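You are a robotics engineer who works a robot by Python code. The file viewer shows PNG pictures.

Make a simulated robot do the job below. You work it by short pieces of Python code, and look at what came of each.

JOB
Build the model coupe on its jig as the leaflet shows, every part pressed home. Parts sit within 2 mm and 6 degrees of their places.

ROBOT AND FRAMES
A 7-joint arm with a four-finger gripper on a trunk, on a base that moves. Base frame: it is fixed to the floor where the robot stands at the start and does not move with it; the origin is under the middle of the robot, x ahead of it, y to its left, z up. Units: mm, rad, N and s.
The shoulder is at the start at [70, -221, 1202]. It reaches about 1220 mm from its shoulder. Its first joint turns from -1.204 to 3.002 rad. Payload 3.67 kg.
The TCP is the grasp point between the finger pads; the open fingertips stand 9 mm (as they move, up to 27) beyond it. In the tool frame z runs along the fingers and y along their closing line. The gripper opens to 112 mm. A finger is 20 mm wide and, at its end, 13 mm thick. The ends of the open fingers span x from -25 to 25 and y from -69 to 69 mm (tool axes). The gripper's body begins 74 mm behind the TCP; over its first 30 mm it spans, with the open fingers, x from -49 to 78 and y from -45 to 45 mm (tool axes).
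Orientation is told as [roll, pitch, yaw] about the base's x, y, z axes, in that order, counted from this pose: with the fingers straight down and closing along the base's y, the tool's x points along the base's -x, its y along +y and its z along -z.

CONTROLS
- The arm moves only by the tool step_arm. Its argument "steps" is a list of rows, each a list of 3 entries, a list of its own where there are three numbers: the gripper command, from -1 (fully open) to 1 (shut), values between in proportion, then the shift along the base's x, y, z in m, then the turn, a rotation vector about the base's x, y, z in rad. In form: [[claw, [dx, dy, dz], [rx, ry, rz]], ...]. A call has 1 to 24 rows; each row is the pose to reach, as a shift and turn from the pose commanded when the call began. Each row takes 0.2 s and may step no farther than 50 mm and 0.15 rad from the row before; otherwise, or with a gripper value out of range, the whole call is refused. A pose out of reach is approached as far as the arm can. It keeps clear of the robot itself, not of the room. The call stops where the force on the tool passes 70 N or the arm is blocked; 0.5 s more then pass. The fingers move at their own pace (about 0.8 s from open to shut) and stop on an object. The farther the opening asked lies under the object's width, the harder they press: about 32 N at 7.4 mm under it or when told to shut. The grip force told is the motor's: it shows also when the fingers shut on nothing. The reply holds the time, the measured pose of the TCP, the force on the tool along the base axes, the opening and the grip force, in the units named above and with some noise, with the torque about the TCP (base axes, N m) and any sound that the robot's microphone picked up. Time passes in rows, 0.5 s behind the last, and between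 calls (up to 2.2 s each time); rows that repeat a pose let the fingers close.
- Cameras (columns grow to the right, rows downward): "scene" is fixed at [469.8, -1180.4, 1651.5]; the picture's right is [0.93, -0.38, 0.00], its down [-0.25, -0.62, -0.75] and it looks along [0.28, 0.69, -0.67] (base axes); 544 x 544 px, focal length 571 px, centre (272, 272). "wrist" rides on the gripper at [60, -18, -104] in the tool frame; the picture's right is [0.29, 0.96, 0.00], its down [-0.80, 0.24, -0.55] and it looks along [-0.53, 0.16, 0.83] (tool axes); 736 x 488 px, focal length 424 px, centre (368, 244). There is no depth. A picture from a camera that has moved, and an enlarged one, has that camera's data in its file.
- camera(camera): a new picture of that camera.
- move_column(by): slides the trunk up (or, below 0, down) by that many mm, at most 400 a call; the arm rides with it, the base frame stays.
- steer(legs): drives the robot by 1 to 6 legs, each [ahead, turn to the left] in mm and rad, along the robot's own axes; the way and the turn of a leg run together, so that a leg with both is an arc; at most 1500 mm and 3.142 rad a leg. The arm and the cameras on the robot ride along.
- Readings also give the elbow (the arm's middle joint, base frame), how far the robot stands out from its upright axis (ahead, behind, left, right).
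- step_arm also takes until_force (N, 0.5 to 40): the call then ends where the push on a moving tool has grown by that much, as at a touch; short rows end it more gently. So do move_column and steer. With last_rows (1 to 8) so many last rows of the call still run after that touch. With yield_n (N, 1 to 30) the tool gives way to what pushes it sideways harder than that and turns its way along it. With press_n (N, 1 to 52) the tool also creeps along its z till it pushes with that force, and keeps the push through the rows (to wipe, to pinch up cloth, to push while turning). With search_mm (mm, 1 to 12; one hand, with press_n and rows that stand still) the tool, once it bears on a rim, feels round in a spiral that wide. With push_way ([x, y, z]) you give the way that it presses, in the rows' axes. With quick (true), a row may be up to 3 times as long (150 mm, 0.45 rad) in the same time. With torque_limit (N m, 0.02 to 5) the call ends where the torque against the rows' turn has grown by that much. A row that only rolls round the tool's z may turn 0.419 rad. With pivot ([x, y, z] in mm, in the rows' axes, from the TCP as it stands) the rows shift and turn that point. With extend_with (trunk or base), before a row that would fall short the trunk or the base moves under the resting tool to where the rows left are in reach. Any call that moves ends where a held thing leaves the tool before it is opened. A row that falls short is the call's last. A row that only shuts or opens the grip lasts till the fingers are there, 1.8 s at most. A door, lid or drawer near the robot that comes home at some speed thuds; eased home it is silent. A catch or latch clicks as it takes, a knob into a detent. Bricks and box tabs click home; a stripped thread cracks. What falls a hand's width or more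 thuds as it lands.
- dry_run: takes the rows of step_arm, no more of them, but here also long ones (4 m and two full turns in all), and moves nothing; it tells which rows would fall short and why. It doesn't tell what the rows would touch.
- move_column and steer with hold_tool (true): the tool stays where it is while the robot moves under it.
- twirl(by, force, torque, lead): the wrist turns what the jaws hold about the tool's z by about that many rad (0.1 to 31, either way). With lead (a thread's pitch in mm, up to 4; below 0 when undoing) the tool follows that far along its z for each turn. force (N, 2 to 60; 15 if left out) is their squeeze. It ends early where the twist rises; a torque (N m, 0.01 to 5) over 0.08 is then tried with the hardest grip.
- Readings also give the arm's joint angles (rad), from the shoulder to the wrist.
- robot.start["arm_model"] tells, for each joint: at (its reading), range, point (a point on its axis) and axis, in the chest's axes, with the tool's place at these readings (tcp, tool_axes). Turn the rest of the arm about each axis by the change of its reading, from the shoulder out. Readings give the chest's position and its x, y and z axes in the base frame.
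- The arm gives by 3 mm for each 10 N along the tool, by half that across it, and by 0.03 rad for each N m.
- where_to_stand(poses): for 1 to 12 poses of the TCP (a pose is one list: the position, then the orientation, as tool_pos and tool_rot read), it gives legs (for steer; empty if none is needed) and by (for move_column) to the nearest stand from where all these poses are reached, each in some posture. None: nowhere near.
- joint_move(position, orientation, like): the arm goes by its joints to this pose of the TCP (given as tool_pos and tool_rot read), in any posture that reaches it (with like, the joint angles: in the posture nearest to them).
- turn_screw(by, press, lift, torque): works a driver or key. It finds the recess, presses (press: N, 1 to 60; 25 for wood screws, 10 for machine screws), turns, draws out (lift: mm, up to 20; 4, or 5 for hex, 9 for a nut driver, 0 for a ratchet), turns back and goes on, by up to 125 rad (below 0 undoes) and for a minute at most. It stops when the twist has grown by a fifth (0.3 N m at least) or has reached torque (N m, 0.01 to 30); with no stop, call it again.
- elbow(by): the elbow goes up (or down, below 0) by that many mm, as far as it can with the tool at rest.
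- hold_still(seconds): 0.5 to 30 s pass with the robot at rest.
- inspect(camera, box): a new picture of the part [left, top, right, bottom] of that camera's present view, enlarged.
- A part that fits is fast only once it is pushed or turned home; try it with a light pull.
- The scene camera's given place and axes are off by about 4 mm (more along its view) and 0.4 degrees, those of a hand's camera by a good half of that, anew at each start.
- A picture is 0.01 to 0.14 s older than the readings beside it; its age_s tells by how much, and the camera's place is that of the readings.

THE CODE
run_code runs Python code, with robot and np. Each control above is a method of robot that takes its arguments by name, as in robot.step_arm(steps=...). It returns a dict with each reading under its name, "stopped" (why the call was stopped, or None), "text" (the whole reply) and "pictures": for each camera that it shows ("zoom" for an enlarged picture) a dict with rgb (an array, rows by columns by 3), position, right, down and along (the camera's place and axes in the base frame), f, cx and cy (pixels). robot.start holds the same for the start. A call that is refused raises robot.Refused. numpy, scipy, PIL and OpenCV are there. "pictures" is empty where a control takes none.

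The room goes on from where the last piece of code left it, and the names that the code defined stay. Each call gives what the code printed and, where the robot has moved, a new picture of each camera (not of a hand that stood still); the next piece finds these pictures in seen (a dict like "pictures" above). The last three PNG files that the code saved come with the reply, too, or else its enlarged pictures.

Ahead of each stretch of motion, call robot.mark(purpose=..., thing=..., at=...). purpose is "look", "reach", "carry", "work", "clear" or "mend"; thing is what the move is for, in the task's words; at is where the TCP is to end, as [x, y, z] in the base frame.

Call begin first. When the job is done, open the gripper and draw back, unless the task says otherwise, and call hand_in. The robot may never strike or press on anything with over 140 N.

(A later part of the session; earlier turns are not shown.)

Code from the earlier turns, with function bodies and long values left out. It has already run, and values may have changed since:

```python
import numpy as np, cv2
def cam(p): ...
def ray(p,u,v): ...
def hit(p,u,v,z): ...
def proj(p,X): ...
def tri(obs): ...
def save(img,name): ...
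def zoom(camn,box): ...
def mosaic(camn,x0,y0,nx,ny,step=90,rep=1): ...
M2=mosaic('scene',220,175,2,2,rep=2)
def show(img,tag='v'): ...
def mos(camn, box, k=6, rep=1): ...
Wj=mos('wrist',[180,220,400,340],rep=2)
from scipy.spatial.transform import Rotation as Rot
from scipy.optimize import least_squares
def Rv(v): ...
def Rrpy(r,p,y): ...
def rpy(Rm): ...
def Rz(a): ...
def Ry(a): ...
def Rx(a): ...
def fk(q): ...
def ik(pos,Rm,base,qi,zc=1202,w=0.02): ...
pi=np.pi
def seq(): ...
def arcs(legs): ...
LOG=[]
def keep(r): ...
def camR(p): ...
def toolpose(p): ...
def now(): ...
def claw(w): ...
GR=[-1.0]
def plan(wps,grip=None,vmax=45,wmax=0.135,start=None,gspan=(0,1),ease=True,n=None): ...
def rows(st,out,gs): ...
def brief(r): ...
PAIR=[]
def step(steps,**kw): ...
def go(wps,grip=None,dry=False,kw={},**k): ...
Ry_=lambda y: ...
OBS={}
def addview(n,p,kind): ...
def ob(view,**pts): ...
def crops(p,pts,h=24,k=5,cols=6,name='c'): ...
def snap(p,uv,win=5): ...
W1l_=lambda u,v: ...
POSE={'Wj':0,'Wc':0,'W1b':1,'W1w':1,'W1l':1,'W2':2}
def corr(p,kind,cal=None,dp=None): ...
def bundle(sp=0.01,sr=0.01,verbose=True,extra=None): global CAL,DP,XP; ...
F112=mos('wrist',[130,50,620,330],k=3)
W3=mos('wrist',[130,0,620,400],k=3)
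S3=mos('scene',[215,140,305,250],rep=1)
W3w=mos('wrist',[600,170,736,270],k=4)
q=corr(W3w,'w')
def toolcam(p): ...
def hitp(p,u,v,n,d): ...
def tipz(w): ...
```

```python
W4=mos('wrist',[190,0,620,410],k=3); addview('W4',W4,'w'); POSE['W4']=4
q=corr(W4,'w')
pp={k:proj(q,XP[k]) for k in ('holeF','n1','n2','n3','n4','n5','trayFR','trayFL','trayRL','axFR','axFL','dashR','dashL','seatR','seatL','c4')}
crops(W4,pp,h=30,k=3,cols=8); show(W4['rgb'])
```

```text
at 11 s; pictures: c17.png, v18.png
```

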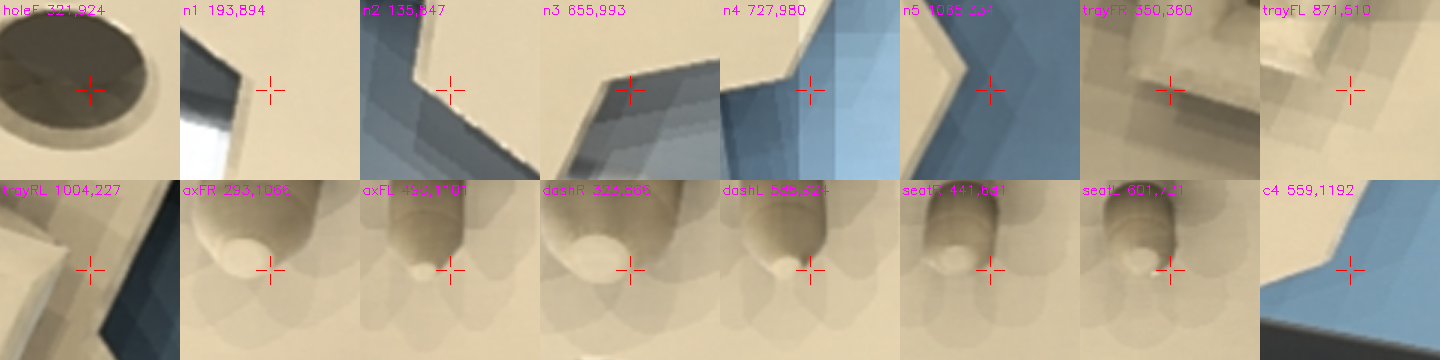

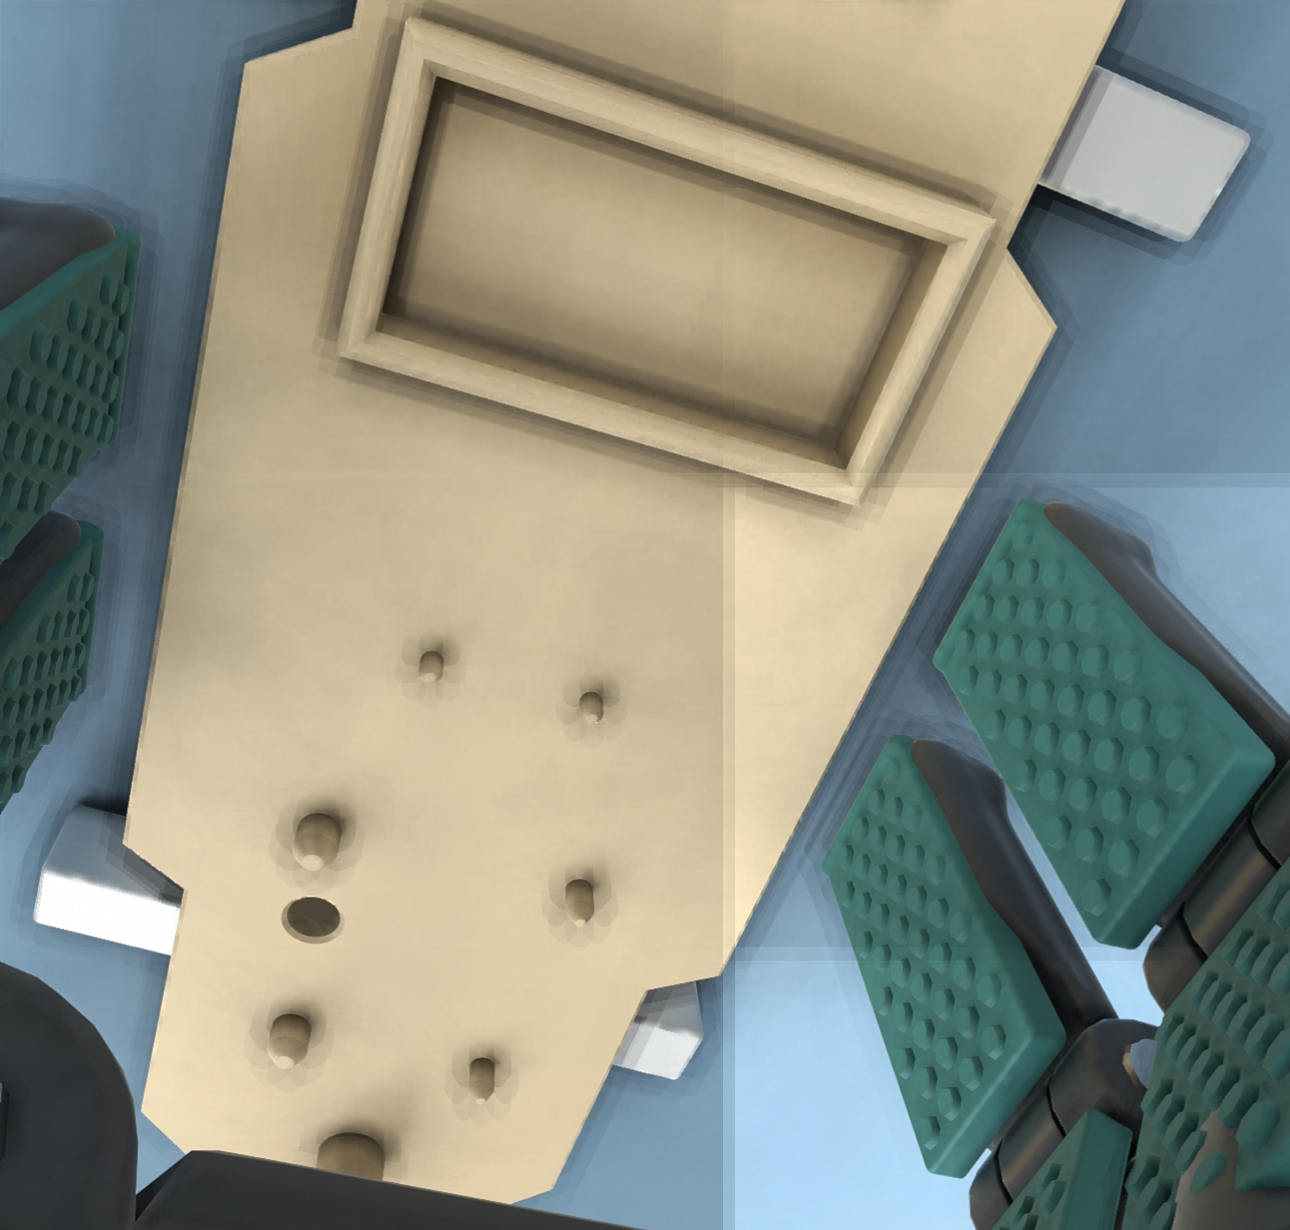

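```python
ob('W4',holeF=(312,920),n1=(186,891),n2=(125,845),n3=(646,989),n4=(718,975),n5=(1053,329),trayFR=(338,356),trayFL=(859,505),trayRL=(996,219),axFR=(285,1062),axFL=(481,1101),dashR=(313,862),dashL=(580,923),seatR=(428,677),seatL=(591,718),c4=(552,1189),c1=(142,1112),n6=(245,64),trayRR=(408,17))
ob('M2',n6=(128,201))
ob('W2',n6=(447,13))
bundle(0.3,0.7); bundle(0.7,1.5)
for k in ('n2','n4','n5','n6','holeF','pinF','pinR','blkFR','blkRR'): print(k,XP[k],end='; ')
for a in PAIR: print(a[0]-a[2], (rpy(a[1])-a[3])*1000)
```

```text
cost 69.7 n 228 
CAL [ 1.15  0.54  0.66  4.68 -1.02  1.61  2.55 -3.53  8.21  4.39 -9.4  -0.54] 
 sd [0.51 0.9  1.29 1.16 1.33 1.16 1.97 2.11 2.25 1.78 1.55 1.53]
{0: array([-0.21, -0.1 , -0.18, -0.55,  0.89, -0.18]), 1: array([ 0.1 ,  0.17, -0.08,  0.33, -0.2 ,  0.08]), 2: array([ 0.01, -0.39, -0.03, -0.24,  0.06, -0.51]), 3: array([-0.53,  0.31,  0.39,  0.1 ,  0.11,  0.43]), 4: array([ 0.7 , -0.04, -0.05, -0.09, -0.4 ,  0.02])}
M1 rms 0.73 []
M2 rms 0.72 []
L rms 0.47 []
Wj rms 0.59 []
Wc rms 0.67 []
W1b rms 0.27 []
W1w rms 0.46 []
W2 rms 0.53 []
W1l rms 0.37 []
W3 rms 0.59 []
W3w rms 0.52 []
W4 rms 0.77 []
cost 61.8 n 228 
CAL [ 0.96  0.04  0.19  3.06 -0.32  1.64  1.53 -2.78  7.21  4.93 -8.66 -1.51] 
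 sd [0.68 0.99 1.29 1.61 1.62 1.58 2.19 2.22 2.83 1.9  1.74 2.09]
{0: array([-0.56, -0.17, -0.21, -1.33,  1.19, -0.18]), 1: array([ 0.17,  0.28, -0.15,  0.56, -0.28,  0.24]), 2: array([ 0.07, -0.39,  0.16,  0.35,  0.35, -0.75]), 3: array([-0.59,  0.26,  0.41,  0.2 , -0.24,  0.47]), 4: array([ 0.79, -0.13, -0.22, -0.3 , -0.72, -0.34])}
M1 rms 0.74 []
M2 rms 0.71 []
L rms 0.38 []
Wj rms 0.6 []
Wc rms 0.67 []
W1b rms 0.28 []
W1w rms 0.42 []
W2 rms 0.52 []
W1l rms 0.31 []
W3 rms 0.59 []
W3w rms 0.51 []
W4 rms 0.76 []
n2 [ 824.05 -204.33  868.49]; n4 [ 899.36 -198.06  868.98]; n5 [ 892.2  -112.32  869.39]; n6 [ 817.   -118.32  868.57]; holeF [ 848.05 -207.2   869.36]; pinF [ 855.02 -526.92  900.74]; pinR [ 879.92 -387.79  900.39]; blkFR [ 848.59 -573.74  891.15]; blkRR [ 843.47 -380.33  890.58]; [-0.67  1.54 -0.54] [-0.58 -0.3  -0.78]
[-0.54 -0.14 -0.18] [ 0.95  0.46 -0.21]
[0.54 0.39 0.46] [ 0.57  0.79 -1.77]
at 11 s; pictures: none, as the robot has not moved
```

```python
def rel(d,rv=(0,0,0),g=None): return [float(GR[0] if g is None else g),[float(x)/1000 for x in d],[float(x) for x in rv]]
d=[1.2,-0.8,-0.5]; rv=[-0.002,0.002,0.001]
r=step([rel(d,rv,claw(81)),rel(d,rv,claw(76)),rel(d,rv,claw(66)),rel(d,rv,claw(66))])
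p,Rm=now(); print(p,rpy(Rm)*1000)
W5=mos('wrist',[190,0,620,410],k=3); show(W5['rgb'])
```

```text
stopped: None | t 12.0 pos [859.0, -157.3, 883.8] rot [0.0, -0.003, -1.488] F [-0.2, -0.1, 1.4] T [0.07, -0.01, -0.04] w 76.0 g 29.4 q [2.545, 0.34, -0.497, 2.449, 1.021, -0.026, 0.099] elbow [820.3, -132.3, 1585.0]
  >> mean force: [-0.16, 0.2, 1.23]
  >> joints allow a turn about the tool's z of: [3.316, -5.585]
[ 857.76 -157.21  883.87] [   -0.75    -6.36 -1490.06]
at 12 s; pictures: scene, wrist, v19.png
```

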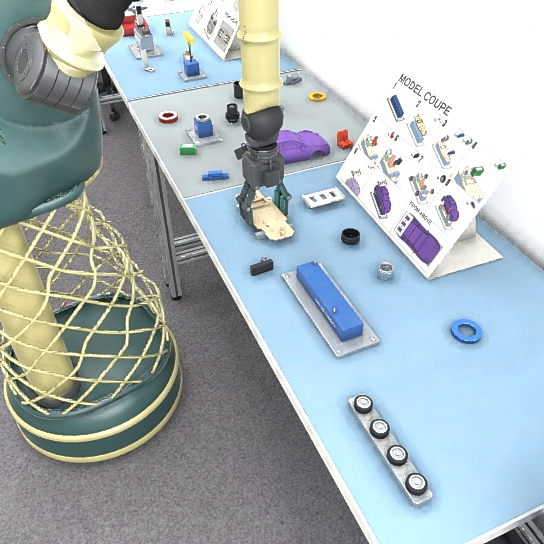

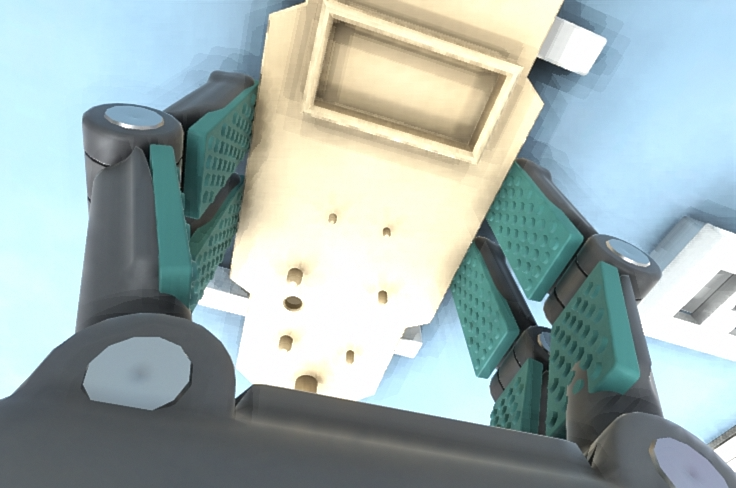

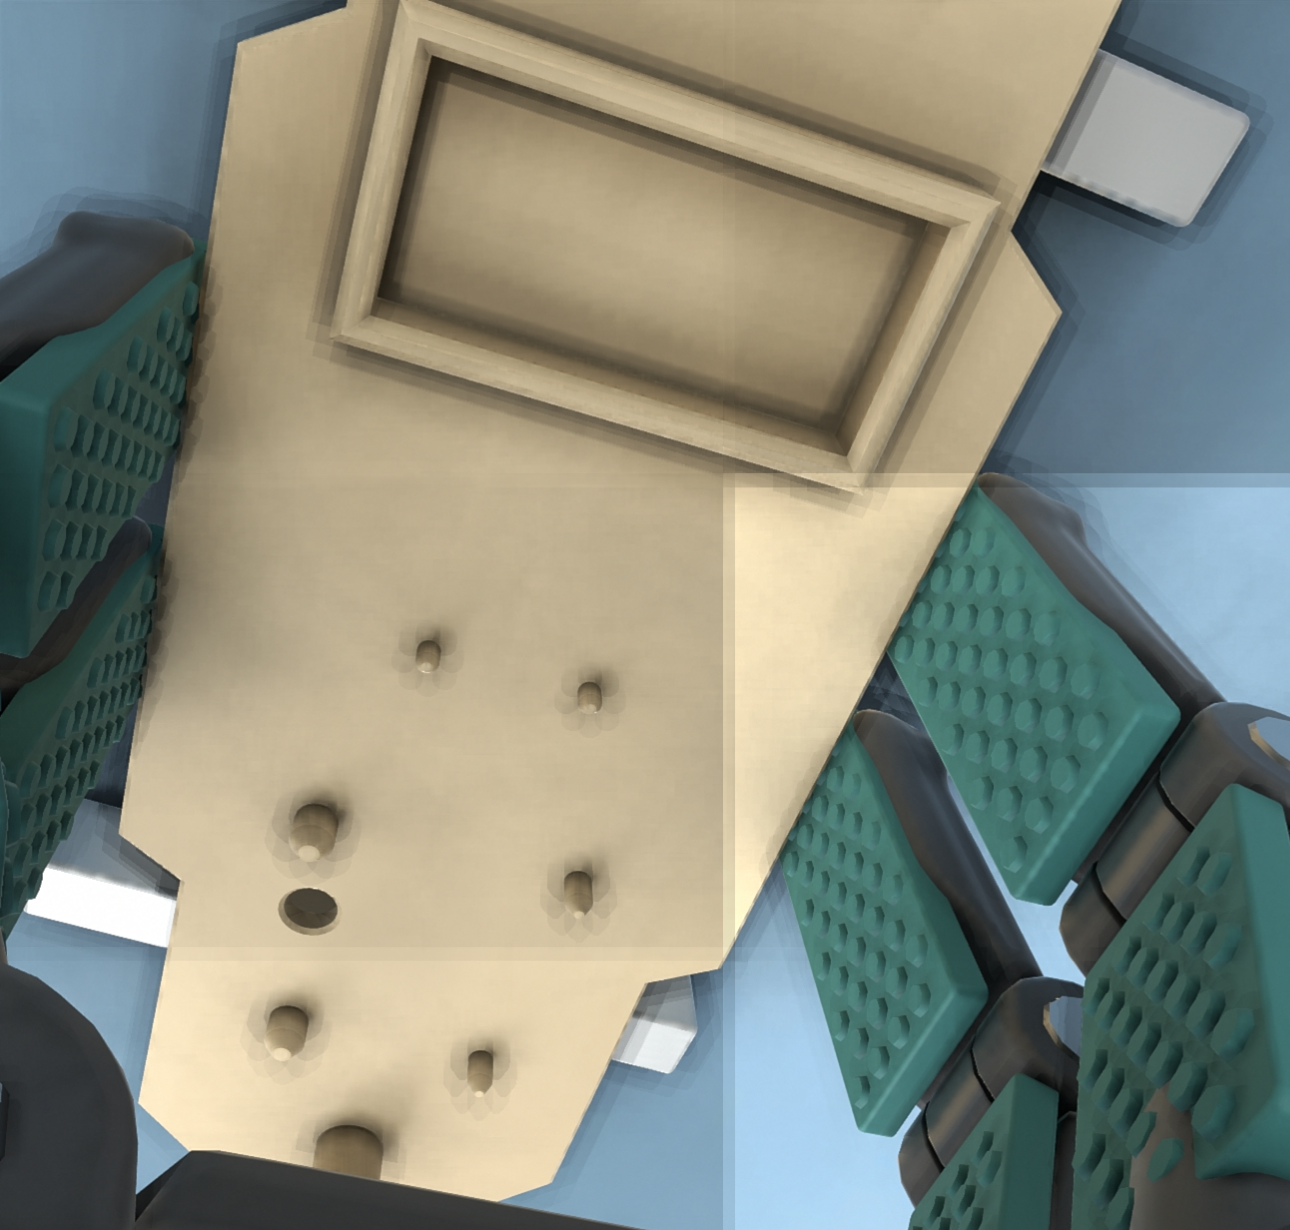

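```python
bundle(0.5,1.2,verbose=False)
cM2=corr(M2,'s')
ztop=np.mean([XP[k][2] for k in ('c1','c2','c3','c4','n1','n2','n3','n4','n5','n6')]); print('ztop',ztop)
crops(M2,{'holeR':(200,105),'raxR':(160,142),'raxL':(219,126),'postR':(161,51),'postRb':(161,112),'r1':(93,131),'r2':(105,115),'r3':(210,87),'r4':(229,94),'raxRb':(160,151),'raxLb':(219,134),'axFRb':(311,333)},h=20,k=5,cols=6)
ang=np.mean([np.arctan2(*(XP['n4']-XP['n2'])[1::-1]),np.arctan2(*(XP['n5']-XP['n4'])[1::-1])-pi/2,np.arctan2(*(XP['n6']-XP['n2'])[1::-1])-pi/2]); 
org=np.mean([XP[k] for k in ('n2','n4','n5','n6')],0); org[2]=ztop; print(ang,org)
toC=lambda X:Rz(-ang)@(X-org)
CH={k:toC(XP[k]) for k in ('holeF','c1','c2','c3','c4','n1','n2','n3','n4','n5','n6','trayFR','trayFL','trayRL','trayRR','postF','axFR','axFL','dashR','dashL','seatR','seatL')}
zl=lambda y:ztop
for k,uv,dz in (('holeR',(200,105),0),('raxR',(160,142),6),('raxL',(219,126),5.5),('postRb',(161,112),0),('r1',(93,131),0),('r2',(105,115),0),('r3',(210,87),0),('r4',(229,94),0)): CH[k]=toC(hit(cM2,*uv,ztop+dz))
for k in CH: print(k,CH[k],end='; ')
print(); print(np.linalg.norm((CH['holeR']-CH['holeF'])[:2]),np.linalg.norm((XP['pinR']-XP['pinF'])[:2]))
print('jig ang',np.arctan2(*(XP['blkRR']-XP['blkFR'])[1::-1])-pi/2,np.arctan2(*(XP['scrRR']-XP['scrFR'])[1::-1])-pi/2,np.arctan2(*(XP['scrRL']-XP['scrFL'])[1::-1])-pi/2, np.arctan2(*(XP['pinR']-XP['pinF'])[1::-1])-np.arctan2(*(CH['holeR']-CH['holeF'])[1::-1]))
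for k in ('blkFR','blkFL','blkRR','blkbFR','blkbRR','pinF','pinR','scrFR','scrFL','scrRR','scrRL'): print(k,XP[k],end='; ')
```

```text
ztop 868.9006740578122
0.08267082406994744 [ 858.2 -158.3  868.9]
holeF [-14.1  -47.91   0.52]; c1 [-29.89 -89.89  -0.06]; c2 [ -20.07 -100.08   -0.14]; c3 [  19.96 -100.04   -0.26]; c4 [ 29.74 -89.85   0.27]; n1 [-29.92 -48.07  -0.05]; n2 [-37.77 -43.07  -0.34]; n3 [ 29.68 -47.91   0.12]; n4 [ 37.76 -43.04   0.12]; n5 [37.71 42.94  0.57]; n6 [-37.69  43.17  -0.23]; trayFR [-25.04  23.77   6.6 ]; trayFL [25.6  23.65  6.19]; trayRL [25.73 50.49  5.98]; trayRR [-25.12  51.04   6.64]; postF [ -0.05 -90.12  21.32]; axFR [-13.05 -67.57   6.13]; axFL [ 13.05 -67.6    5.82]; dashR [-15.92 -34.19   6.04]; dashL [ 16.1  -34.49   5.68]; seatR [-8.92 -8.05  3.5 ]; seatL [ 9.14 -8.2   3.33]; holeR [15.96 91.21  0.  ]; raxR [-13.21  66.34   6.  ]; raxL [12.91 66.53  5.5 ]; postRb [-0.33 93.82  0.  ]; r1 [-30.5   93.88   0.  ]; r2 [-21.49 102.2    0.  ]; r3 [ 25.26 101.31   0.  ]; r4 [29.97 93.1  -0.  ]; 
142.33317443852064 141.2764220465437
jig ang 0.026412470727825044 0.0289668191730601 0.02922702799137822 0.035681935433070855
blkFR [ 848.65 -573.58  891.14]; blkFL [ 891.58 -572.38  891.3 ]; blkRR [ 843.54 -380.24  890.6 ]; blkbFR [ 849.25 -573.42  860.38]; blkbRR [ 843.11 -380.74  860.78]; pinF [ 855.09 -526.77  900.72]; pinR [ 879.97 -387.7   900.38]; scrFR [ 834.47 -590.83  862.46]; scrFL [ 906.53 -588.81  862.44]; scrRR [ 828.04 -368.65  862.31]; scrRL [ 900.02 -366.46  862.19];
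at 12 s; pictures: c20.png
```

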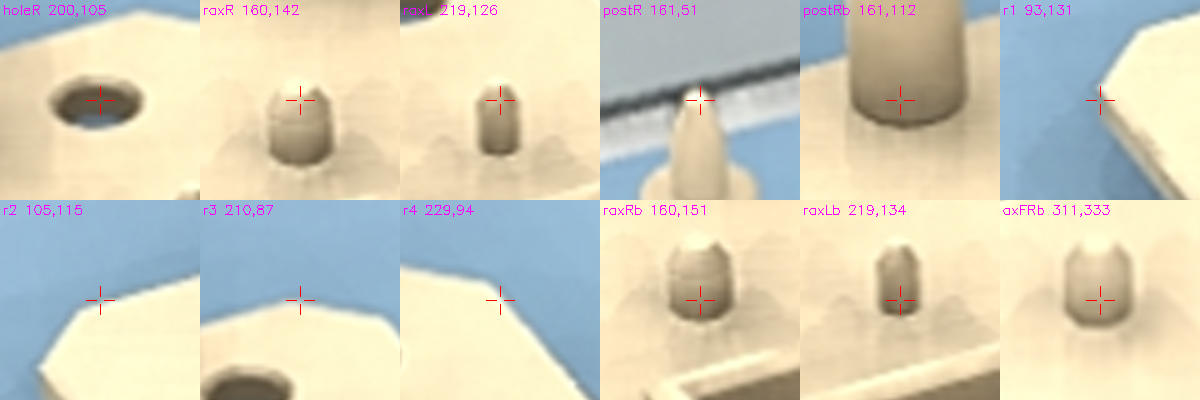

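```python
JO=np.array([867.27,-478.69,891.0]); JA=0.029
def jig(x,y,z): return JO+Rz(JA)@np.array([x,y,z],float)
robot.mark(purpose='carry',thing='chassis',at=[867,-478,909])
r=go([([858.3,-165,935],Ry_(-pi/2+0.08)),([863,-320,955],Ry_(-pi/2+0.05)),(jig(0,1,48)+[0,8,0],Ry_(-pi/2+JA)),(jig(0,1,32),Ry_(-pi/2+JA))],vmax=35)
W6=mos('wrist',[190,0,620,410],k=3); show(W6['rgb'])
S6=mos('scene',[270,230,390,365],rep=2); show(cv2.resize(S6['rgb'],None,fx=1.5,fy=1.5,interpolation=cv2.INTER_CUBIC))
```

```text
stopped: None | t 16.0 pos [867.7, -479.0, 923.0] rot [-0.002, 0.009, -1.539] F [0.1, 0.6, -1.1] T [0.01, -0.01, 0.03] w 76.0 g 29.2 q [2.475, 0.482, -1.051, 1.991, 0.747, -0.559, 0.016] elbow [832.6, -207.0, 1542.7]
  >> joints allow a turn about the tool's z of: [3.316, -4.014]
  true [ 867.56 -477.64  922.29] [   -3.1    11.  -1538.8] mrad; err [ 0.31  0.05 -0.71] [10.95  3.39  3.02]
at 16 s; pictures: scene, wrist, v21.png, v22.png
```

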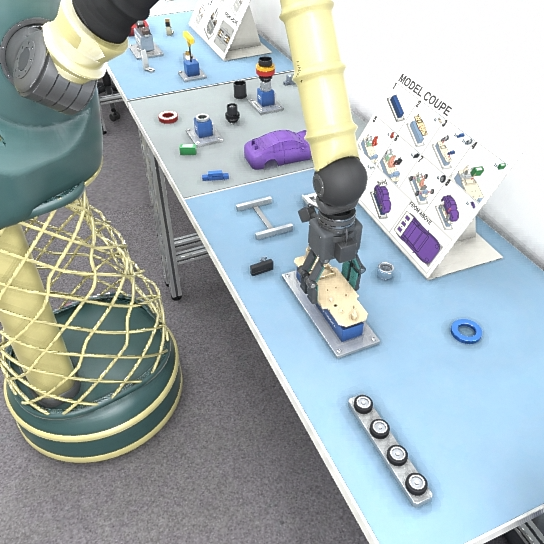

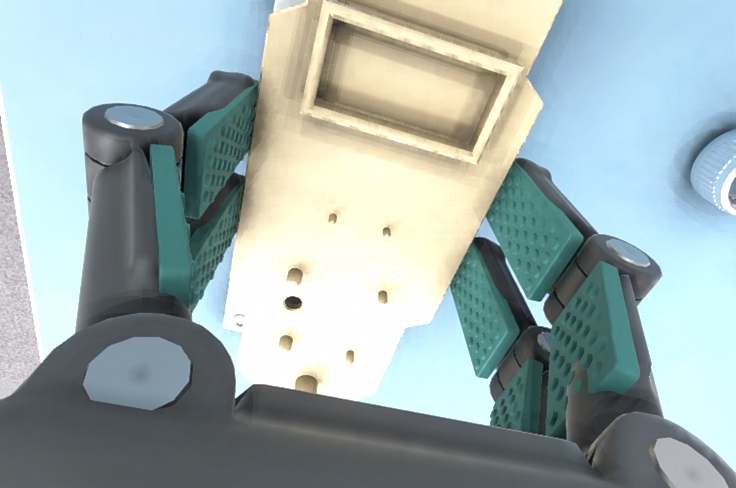

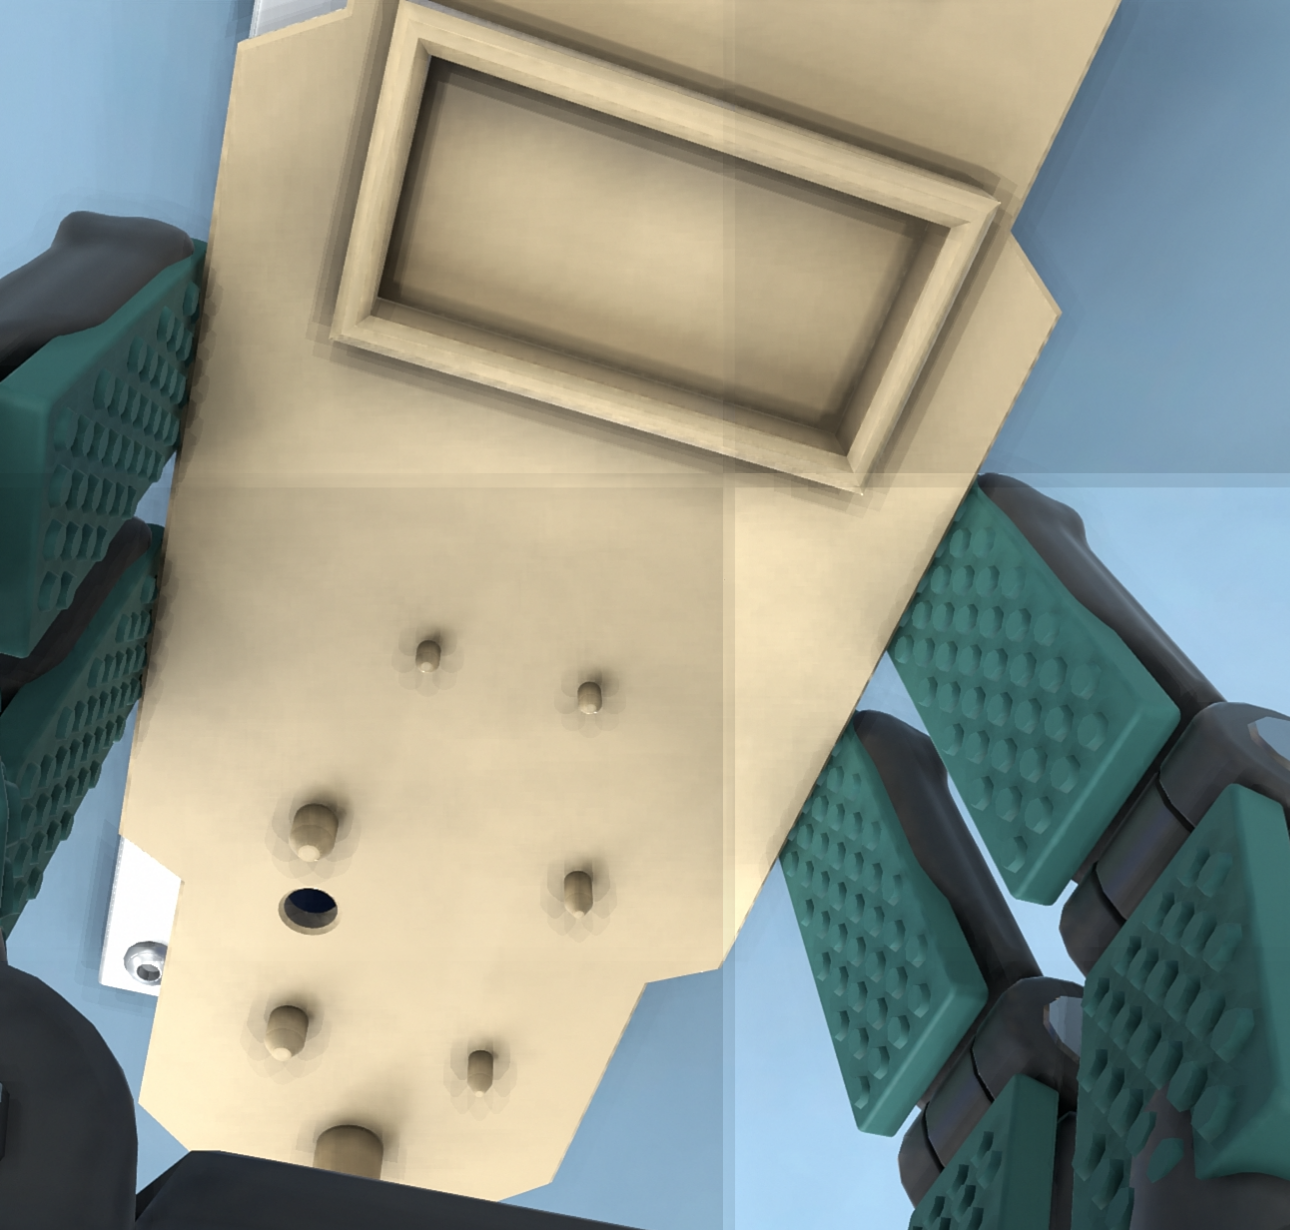

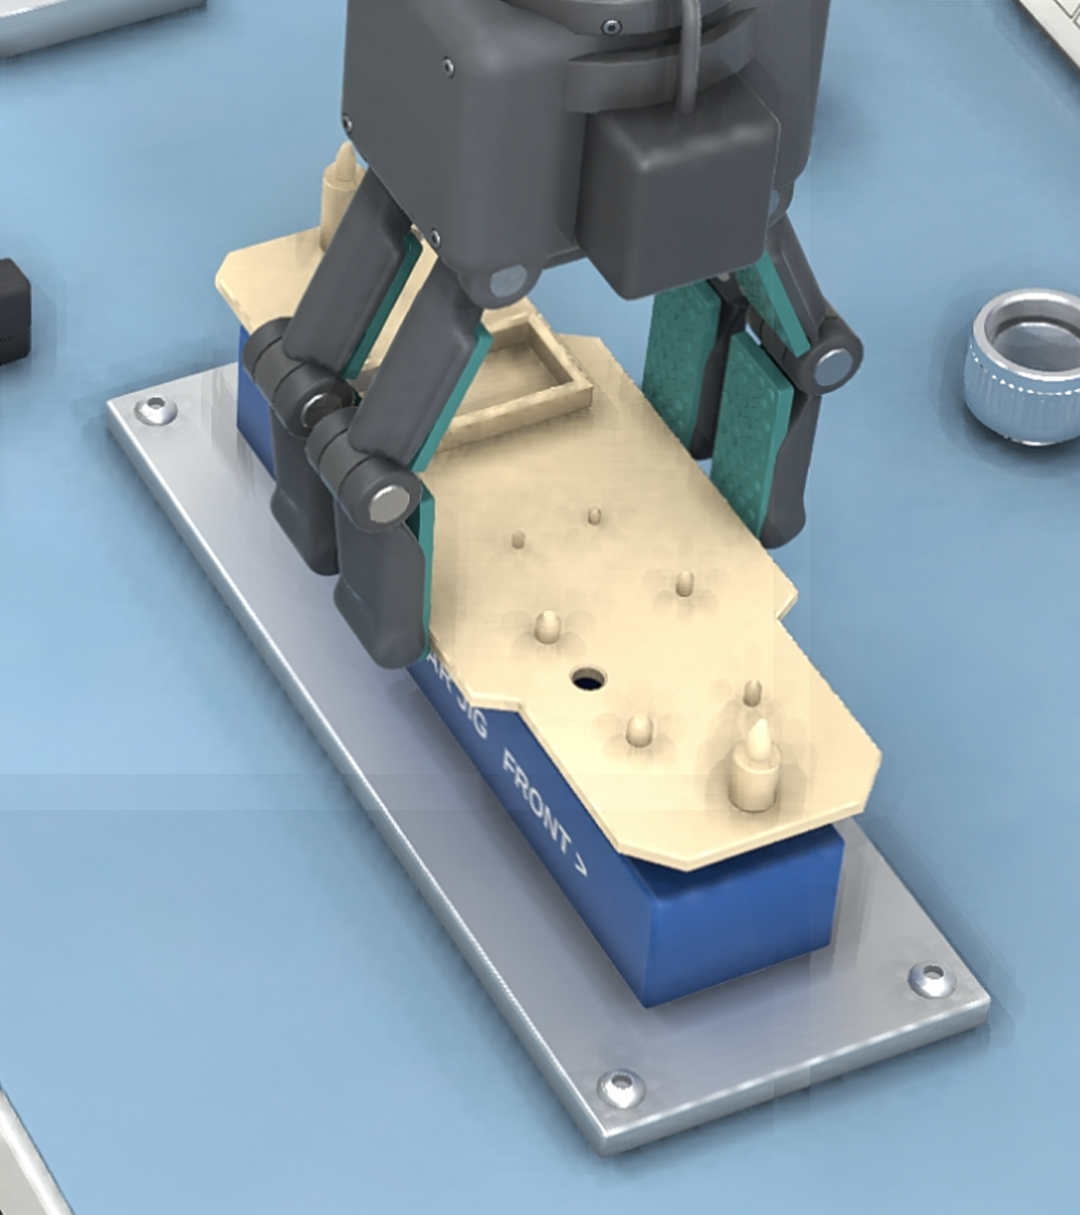

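```python
def fused(r=None):
    r=r or LOG[-1]; p,Rm=now(); p2=np.array(r['tool_pos']); R2=Rrpy(*r['tool_rot'])
    return (p+p2)/2, Rv(Rot.from_matrix(R2@Rm.T).as_rotvec()/2)@Rm
def fitpose(model,obs,t0,Rm0,sp=(3,3,3),sr=(30,30,30),pr=True):
    # obs: list of (corrected cam, {key:uv}, sigma_px)
    def f(x):
        Rn=Rv(x[3:]/1000)@Rm0; res=[]
        for q,o,sg in obs:
            X=np.array([model[k] for k in o])@Rn.T+t0+x[:3]; res.append(((proj(q,X)-np.array(list(o.values())))/sg).ravel())
        res.append(x/np.r_[sp,sr]); return np.concatenate(res)
    s=least_squares(f,np.zeros(6),loss='soft_l1',f_scale=2)
    if pr: print('d',s.x,'sd',np.sqrt(np.diag(np.linalg.inv(s.jac.T@s.jac))),'res',s.fun[:-6].round(1))
    return t0+s.x[:3],Rv(s.x[3:]/1000)@Rm0
o5=dict(holeF=(308,911),n1=(183,881),n2=(120,833),n3=(645,982),n4=(718,968),n5=(1058,313),trayFR=(332,339),trayFL=(862,493),trayRL=(1000,204),axFR=(282,1054),axFL=(479,1093),dashR=(309,853),dashL=(579,915),seatR=(426,666),seatL=(589,709),c4=(550,1182),c1=(139,1103),n6=(239,43))
Rct=(Ry_(-pi/2)).T
tC,RC=fitpose(CH,[(toolcam(W6),o5,2)],np.array([0,0,15.]),Rct); print('chassis in tool',tC,Rot.from_matrix(RC@Rct.T).as_rotvec()*1000)
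p,Rm=fused(); print('tool',p,rpy(Rm)*1000)
c0=p+Rm@tC; Rc0=Rm@RC; print('chassis',c0,Rot.from_matrix(Rc0).as_rotvec()*1000)
os6={k:(u/1.5,v/1.5) for k,(u,v) in dict(holeF=(589,678),c1=(618,848),c2=(688,863),c3=(862,805),c4=(881,755),n1=(521,706),n2=(474,699),n3=(777,618),n4=(797,594),n5=(600,337),dashR=(547,615),dashL=(686,573),axFR=(640,718),trayFL=(592,383),postF=(763,722)).items()}
c1,Rc1=fitpose(CH,[(corr(S6,'s'),os6,1)],c0,Rc0,sp=(3,3,0.4),sr=(3,3,30)); print(c1,Rot.from_matrix(Rc1).as_rotvec()*1000)
for k,kk in (('holeF','pinF'),('holeR','pinR')): print(c0+Rc0@CH[k]-XP[kk],c1+Rc1@CH[k]-XP[kk])
print(proj(corr(W6,'w'),XP['scrFR']),(147,969))
```

```text
d [-0.15  0.6  -0.63  1.72  4.22 -1.55] sd [0.09 0.06 0.17 3.97 2.41 1.17] res [ 0.5  0.2 -1.2  0.1  0.2  0.5  0.2  0.2 -0.   0.4  0.7  0.6  0.1  0.1 -0.1  0.  -0.5 -0.7 -0.5  0.  -0.1 -0.7  0.1  0.  -0.6 -0.8  0.1  0.1  0.4
 -0.5  0.2  0.1  0.1 -0.1  0.1  0.3]
chassis in tool [-0.15  0.6  14.37] [ 1.72  4.22 -1.55]
tool [ 867.63 -478.32  922.64] [   -2.53    10.02 -1538.9 ]
chassis [ 868.19 -478.31  908.27] [14.18  4.46 33.47]
d [ 0.52  0.64  0.16  2.68 -1.19 -1.63] sd [0.28 0.4  0.4  2.51 2.68 2.14] res [-0.8 -0.2  0.4 -3.7 -0.4  0.1  1.1 -0.9 -0.7 -1.  -1.2 -2.4 -0.4 -0.5 -1.4  0.3  0.  -1.2 -1.  -0.1  2.1  1.5  1.2  1.8  1.   2.   1.3  2.9 -0.6
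  1.6]
[ 868.7  -477.67  908.43] [16.84  3.22 31.85]
[0.62 0.11 7.45] [1.05 0.76 7.46]
[1.12 1.08 9.12] [1.78 1.7  9.54]
[145.76 979.4 ] (147, 969)
at 16 s; pictures: none, as the robot has not moved
```

```python
rv=[-0.013,-0.003,-0.003]
r=step([rel([-0.9,-0.6,-z],rv) for z in (2,4,6,8,10,12,14,16,18)],until_force=6)
p,Rm=fused(); print(p+Rm@tC-jig(0,0,2.5),Rot.from_matrix(Rm@RC).as_rotvec()*1000)
def sshow(box=[270,230,390,365],k=1.5,rep=1):
    global SS
    SS=mos('scene',box,rep=rep); show(cv2.resize(SS['rgb'],None,fx=k,fy=k,interpolation=cv2.INTER_CUBIC)); return SS
sshow();
```

```text
stopped: stopped in row 9: the force on the tool changed by as much as was asked; the commanded pose now lies on the row's line, as far along as the tool got | t 18.3 pos [866.7, -478.7, 909.6] rot [0.0, -0.004, -1.541] F [-1.0, 2.4, 0.2] T [0.02, 0.01, -0.04] w 76.0 g 29.1 q [2.47, 0.503, -1.031, 1.995, 0.757, -0.517, 0.007] elbow [831.8, -217.1, 1535.6]
  >> joints allow a turn about the tool's z of: [3.316, -4.014]
  >> stopped in row 9: the force on the tool changed by as much as was asked; the commanded pose now lies on the row's line, as far along as the tool got
[0.04 0.19 1.44] [ 1.23  1.81 30.91]
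at 18 s; pictures: scene, wrist, v23.png
```

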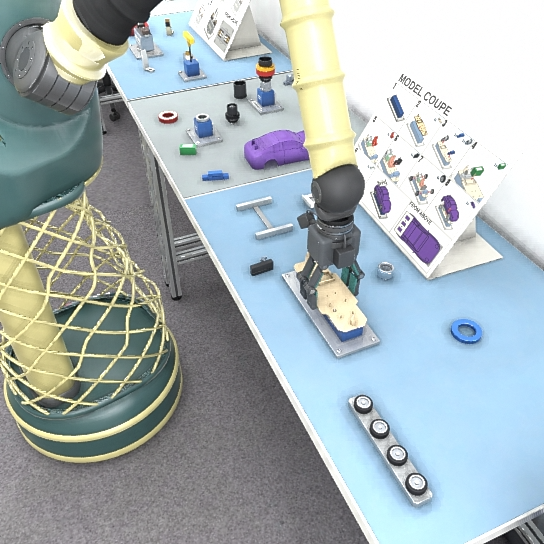

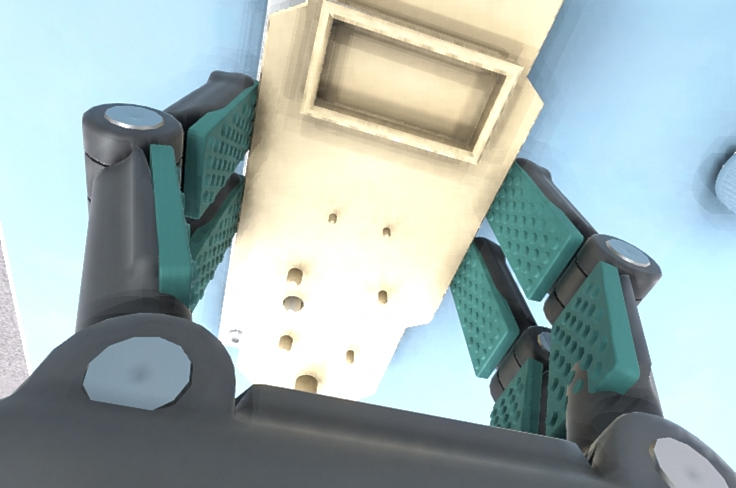

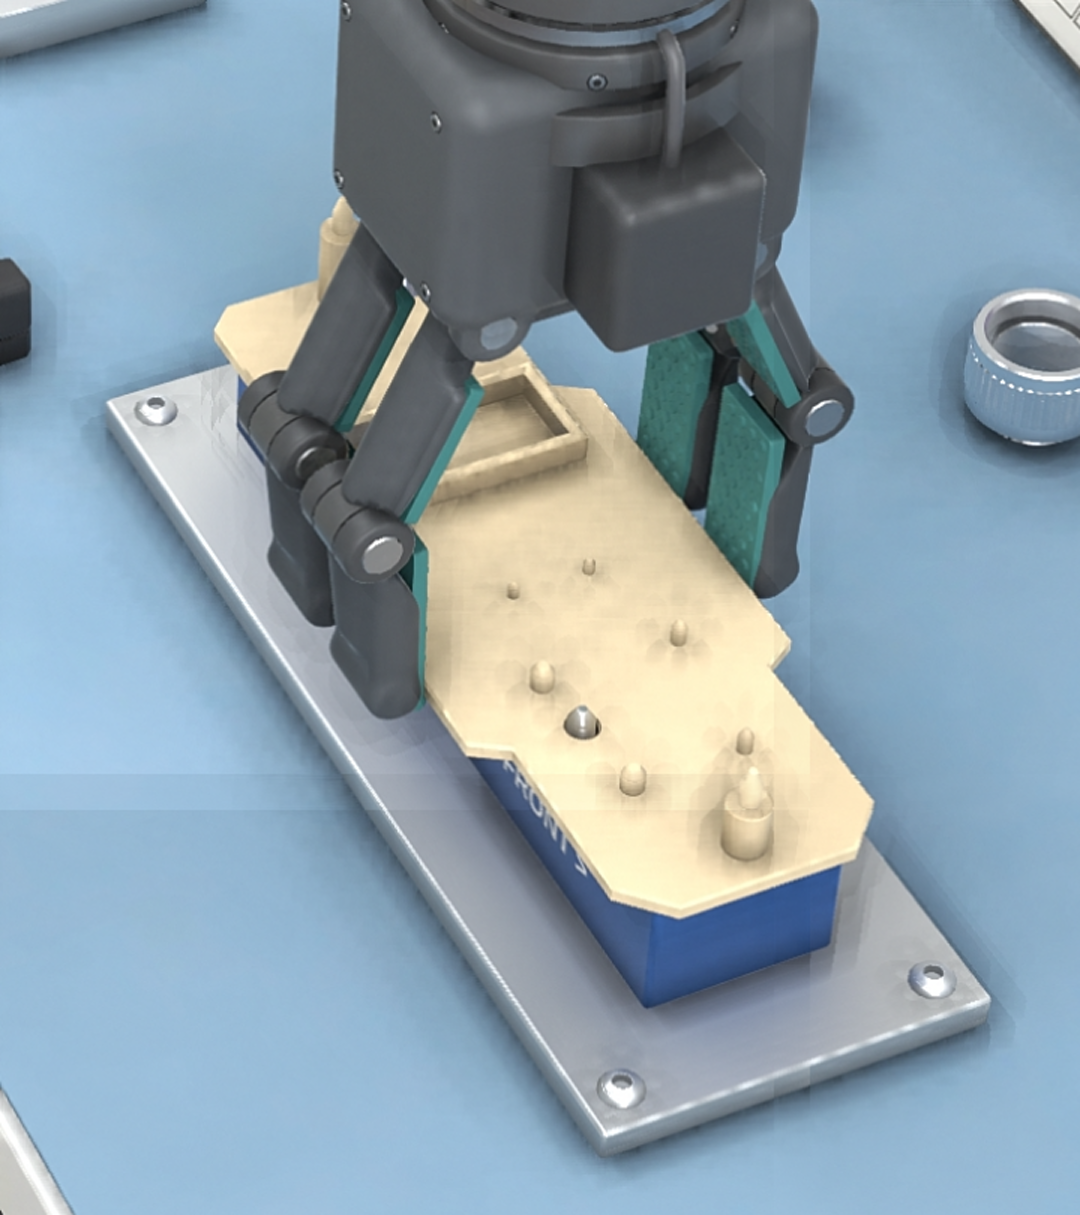

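```python
robot.mark(purpose='work',thing='chassis',at=[867,-478,908])
r=step([rel([0,0,0])]*6,press_n=20)
p,Rm=fused(); print(p+Rm@tC-jig(0,0,2.5),Rot.from_matrix(Rm@RC).as_rotvec()*1000)
sshow(); W7=mos('wrist',[190,0,620,410],k=3); show(W7['rgb'])
```

```text
stopped: None | t 19.7 pos [866.5, -478.6, 909.4] rot [0.0, -0.005, -1.541] F [-2.1, 2.2, 20.1] T [0.29, 0.03, -0.08] w 76.0 g 30.0 q [2.466, 0.504, -1.03, 1.991, 0.756, -0.515, 0.009] elbow [832.3, -219.4, 1535.7]
  >> mean force: [-1.04, 2.12, 17.01]
  >> joints allow a turn about the tool's z of: [3.316, -4.189]
[ 0.31 -0.11  1.52] [ 0.25  1.9  31.35]
at 20 s; pictures: scene, wrist, v24.png, v25.png
```

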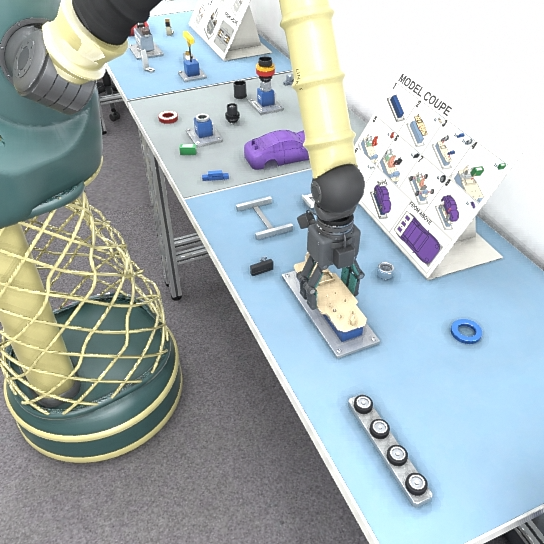

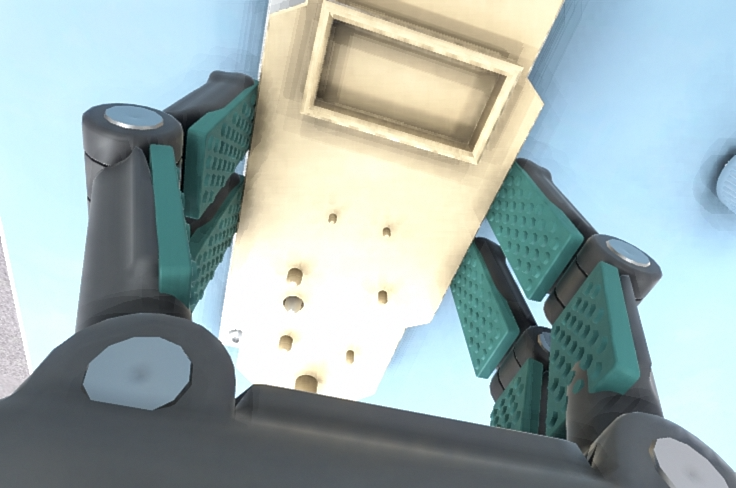

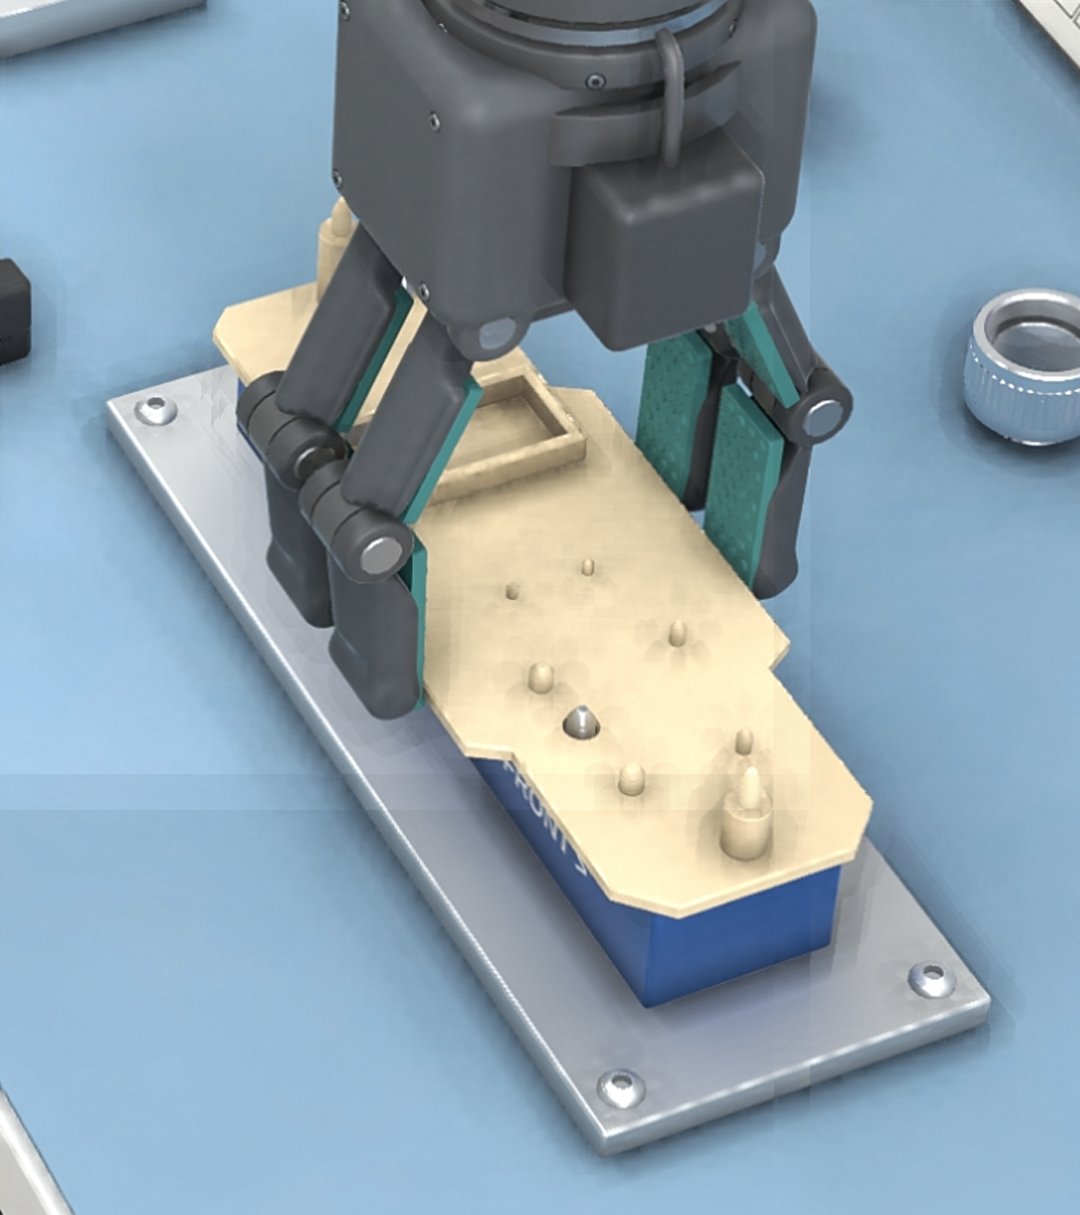

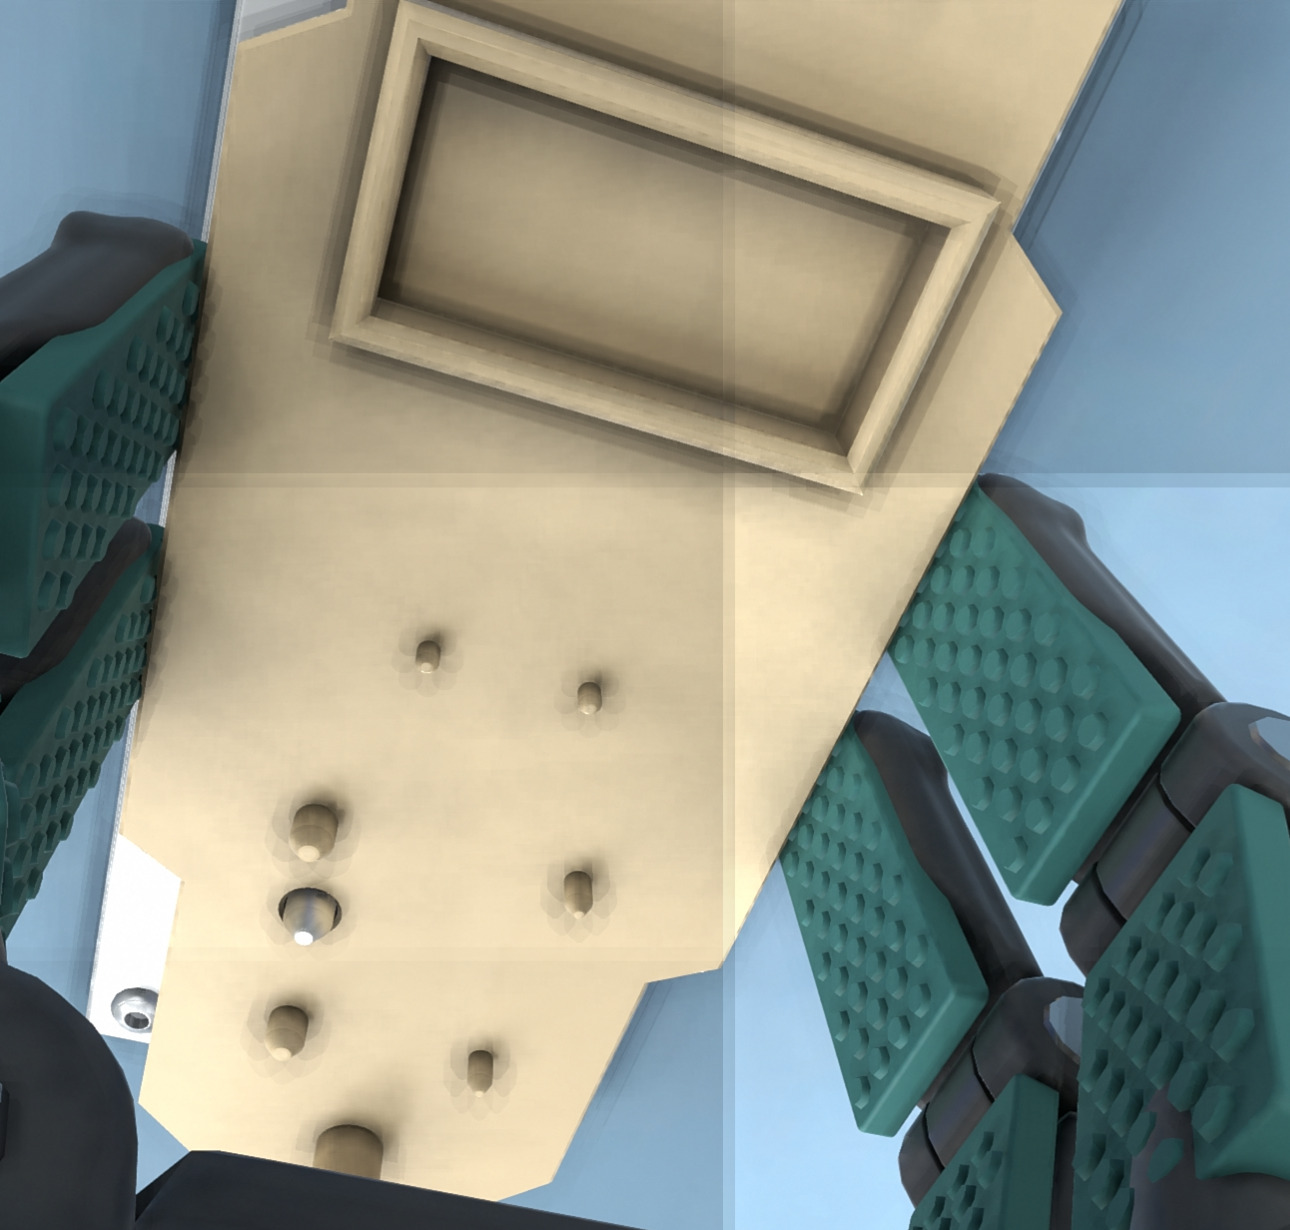

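```python
S7=mos('scene',[305,290,365,345],rep=3)
q=corr(S7,'s'); uv=proj(q,XP['pinF'])
crops(S7,{'tip':uv,'c2':proj(q,jig(-20,-100,3.5)),'c1':proj(q,jig(-30,-90,3.5)),'c3':proj(q,jig(20,-100,3.5))},h=24,k=8,cols=4)
crops(M2,{'tip':(688,812),'tipR':(569,521),'c2':(333,389),'c1':(297,383.3)},h=24,k=8,cols=4)
print('px/mm',proj(q,XP['pinF'])-proj(q,XP['pinF']+[0,0,1]),proj(cM2,XP['c2'])-proj(cM2,XP['c2']+[0,0,1]),proj(cM2,XP['pinR'])-proj(cM2,XP['pinR']+[0,0,1]))
crops(Wj,{'tip':(377,380),'tipR':(1027,617)},h=32,k=8,cols=2)
qj=corr(Wj,'w'); print(proj(qj,XP['pinF'])-proj(qj,XP['pinF']+[0,0,1]))
tc=toolcam(W7); hc=tC+RC@CH['holeF']; print(proj(tc,hc),[proj(tc,hc+[0,0,-h]) for h in (4,5,6,7)])
```

```text
px/mm [-0.22  2.3 ] [0.   2.15] [-0.13  2.26]
[ 1.27 -3.25]
[308.91 911.32] [array([304.02, 933.59]), array([302.77, 939.31]), array([301.49, 945.09]), array([300.21, 950.94])]
at 20 s; pictures: c26.png, c27.png, c28.png
```

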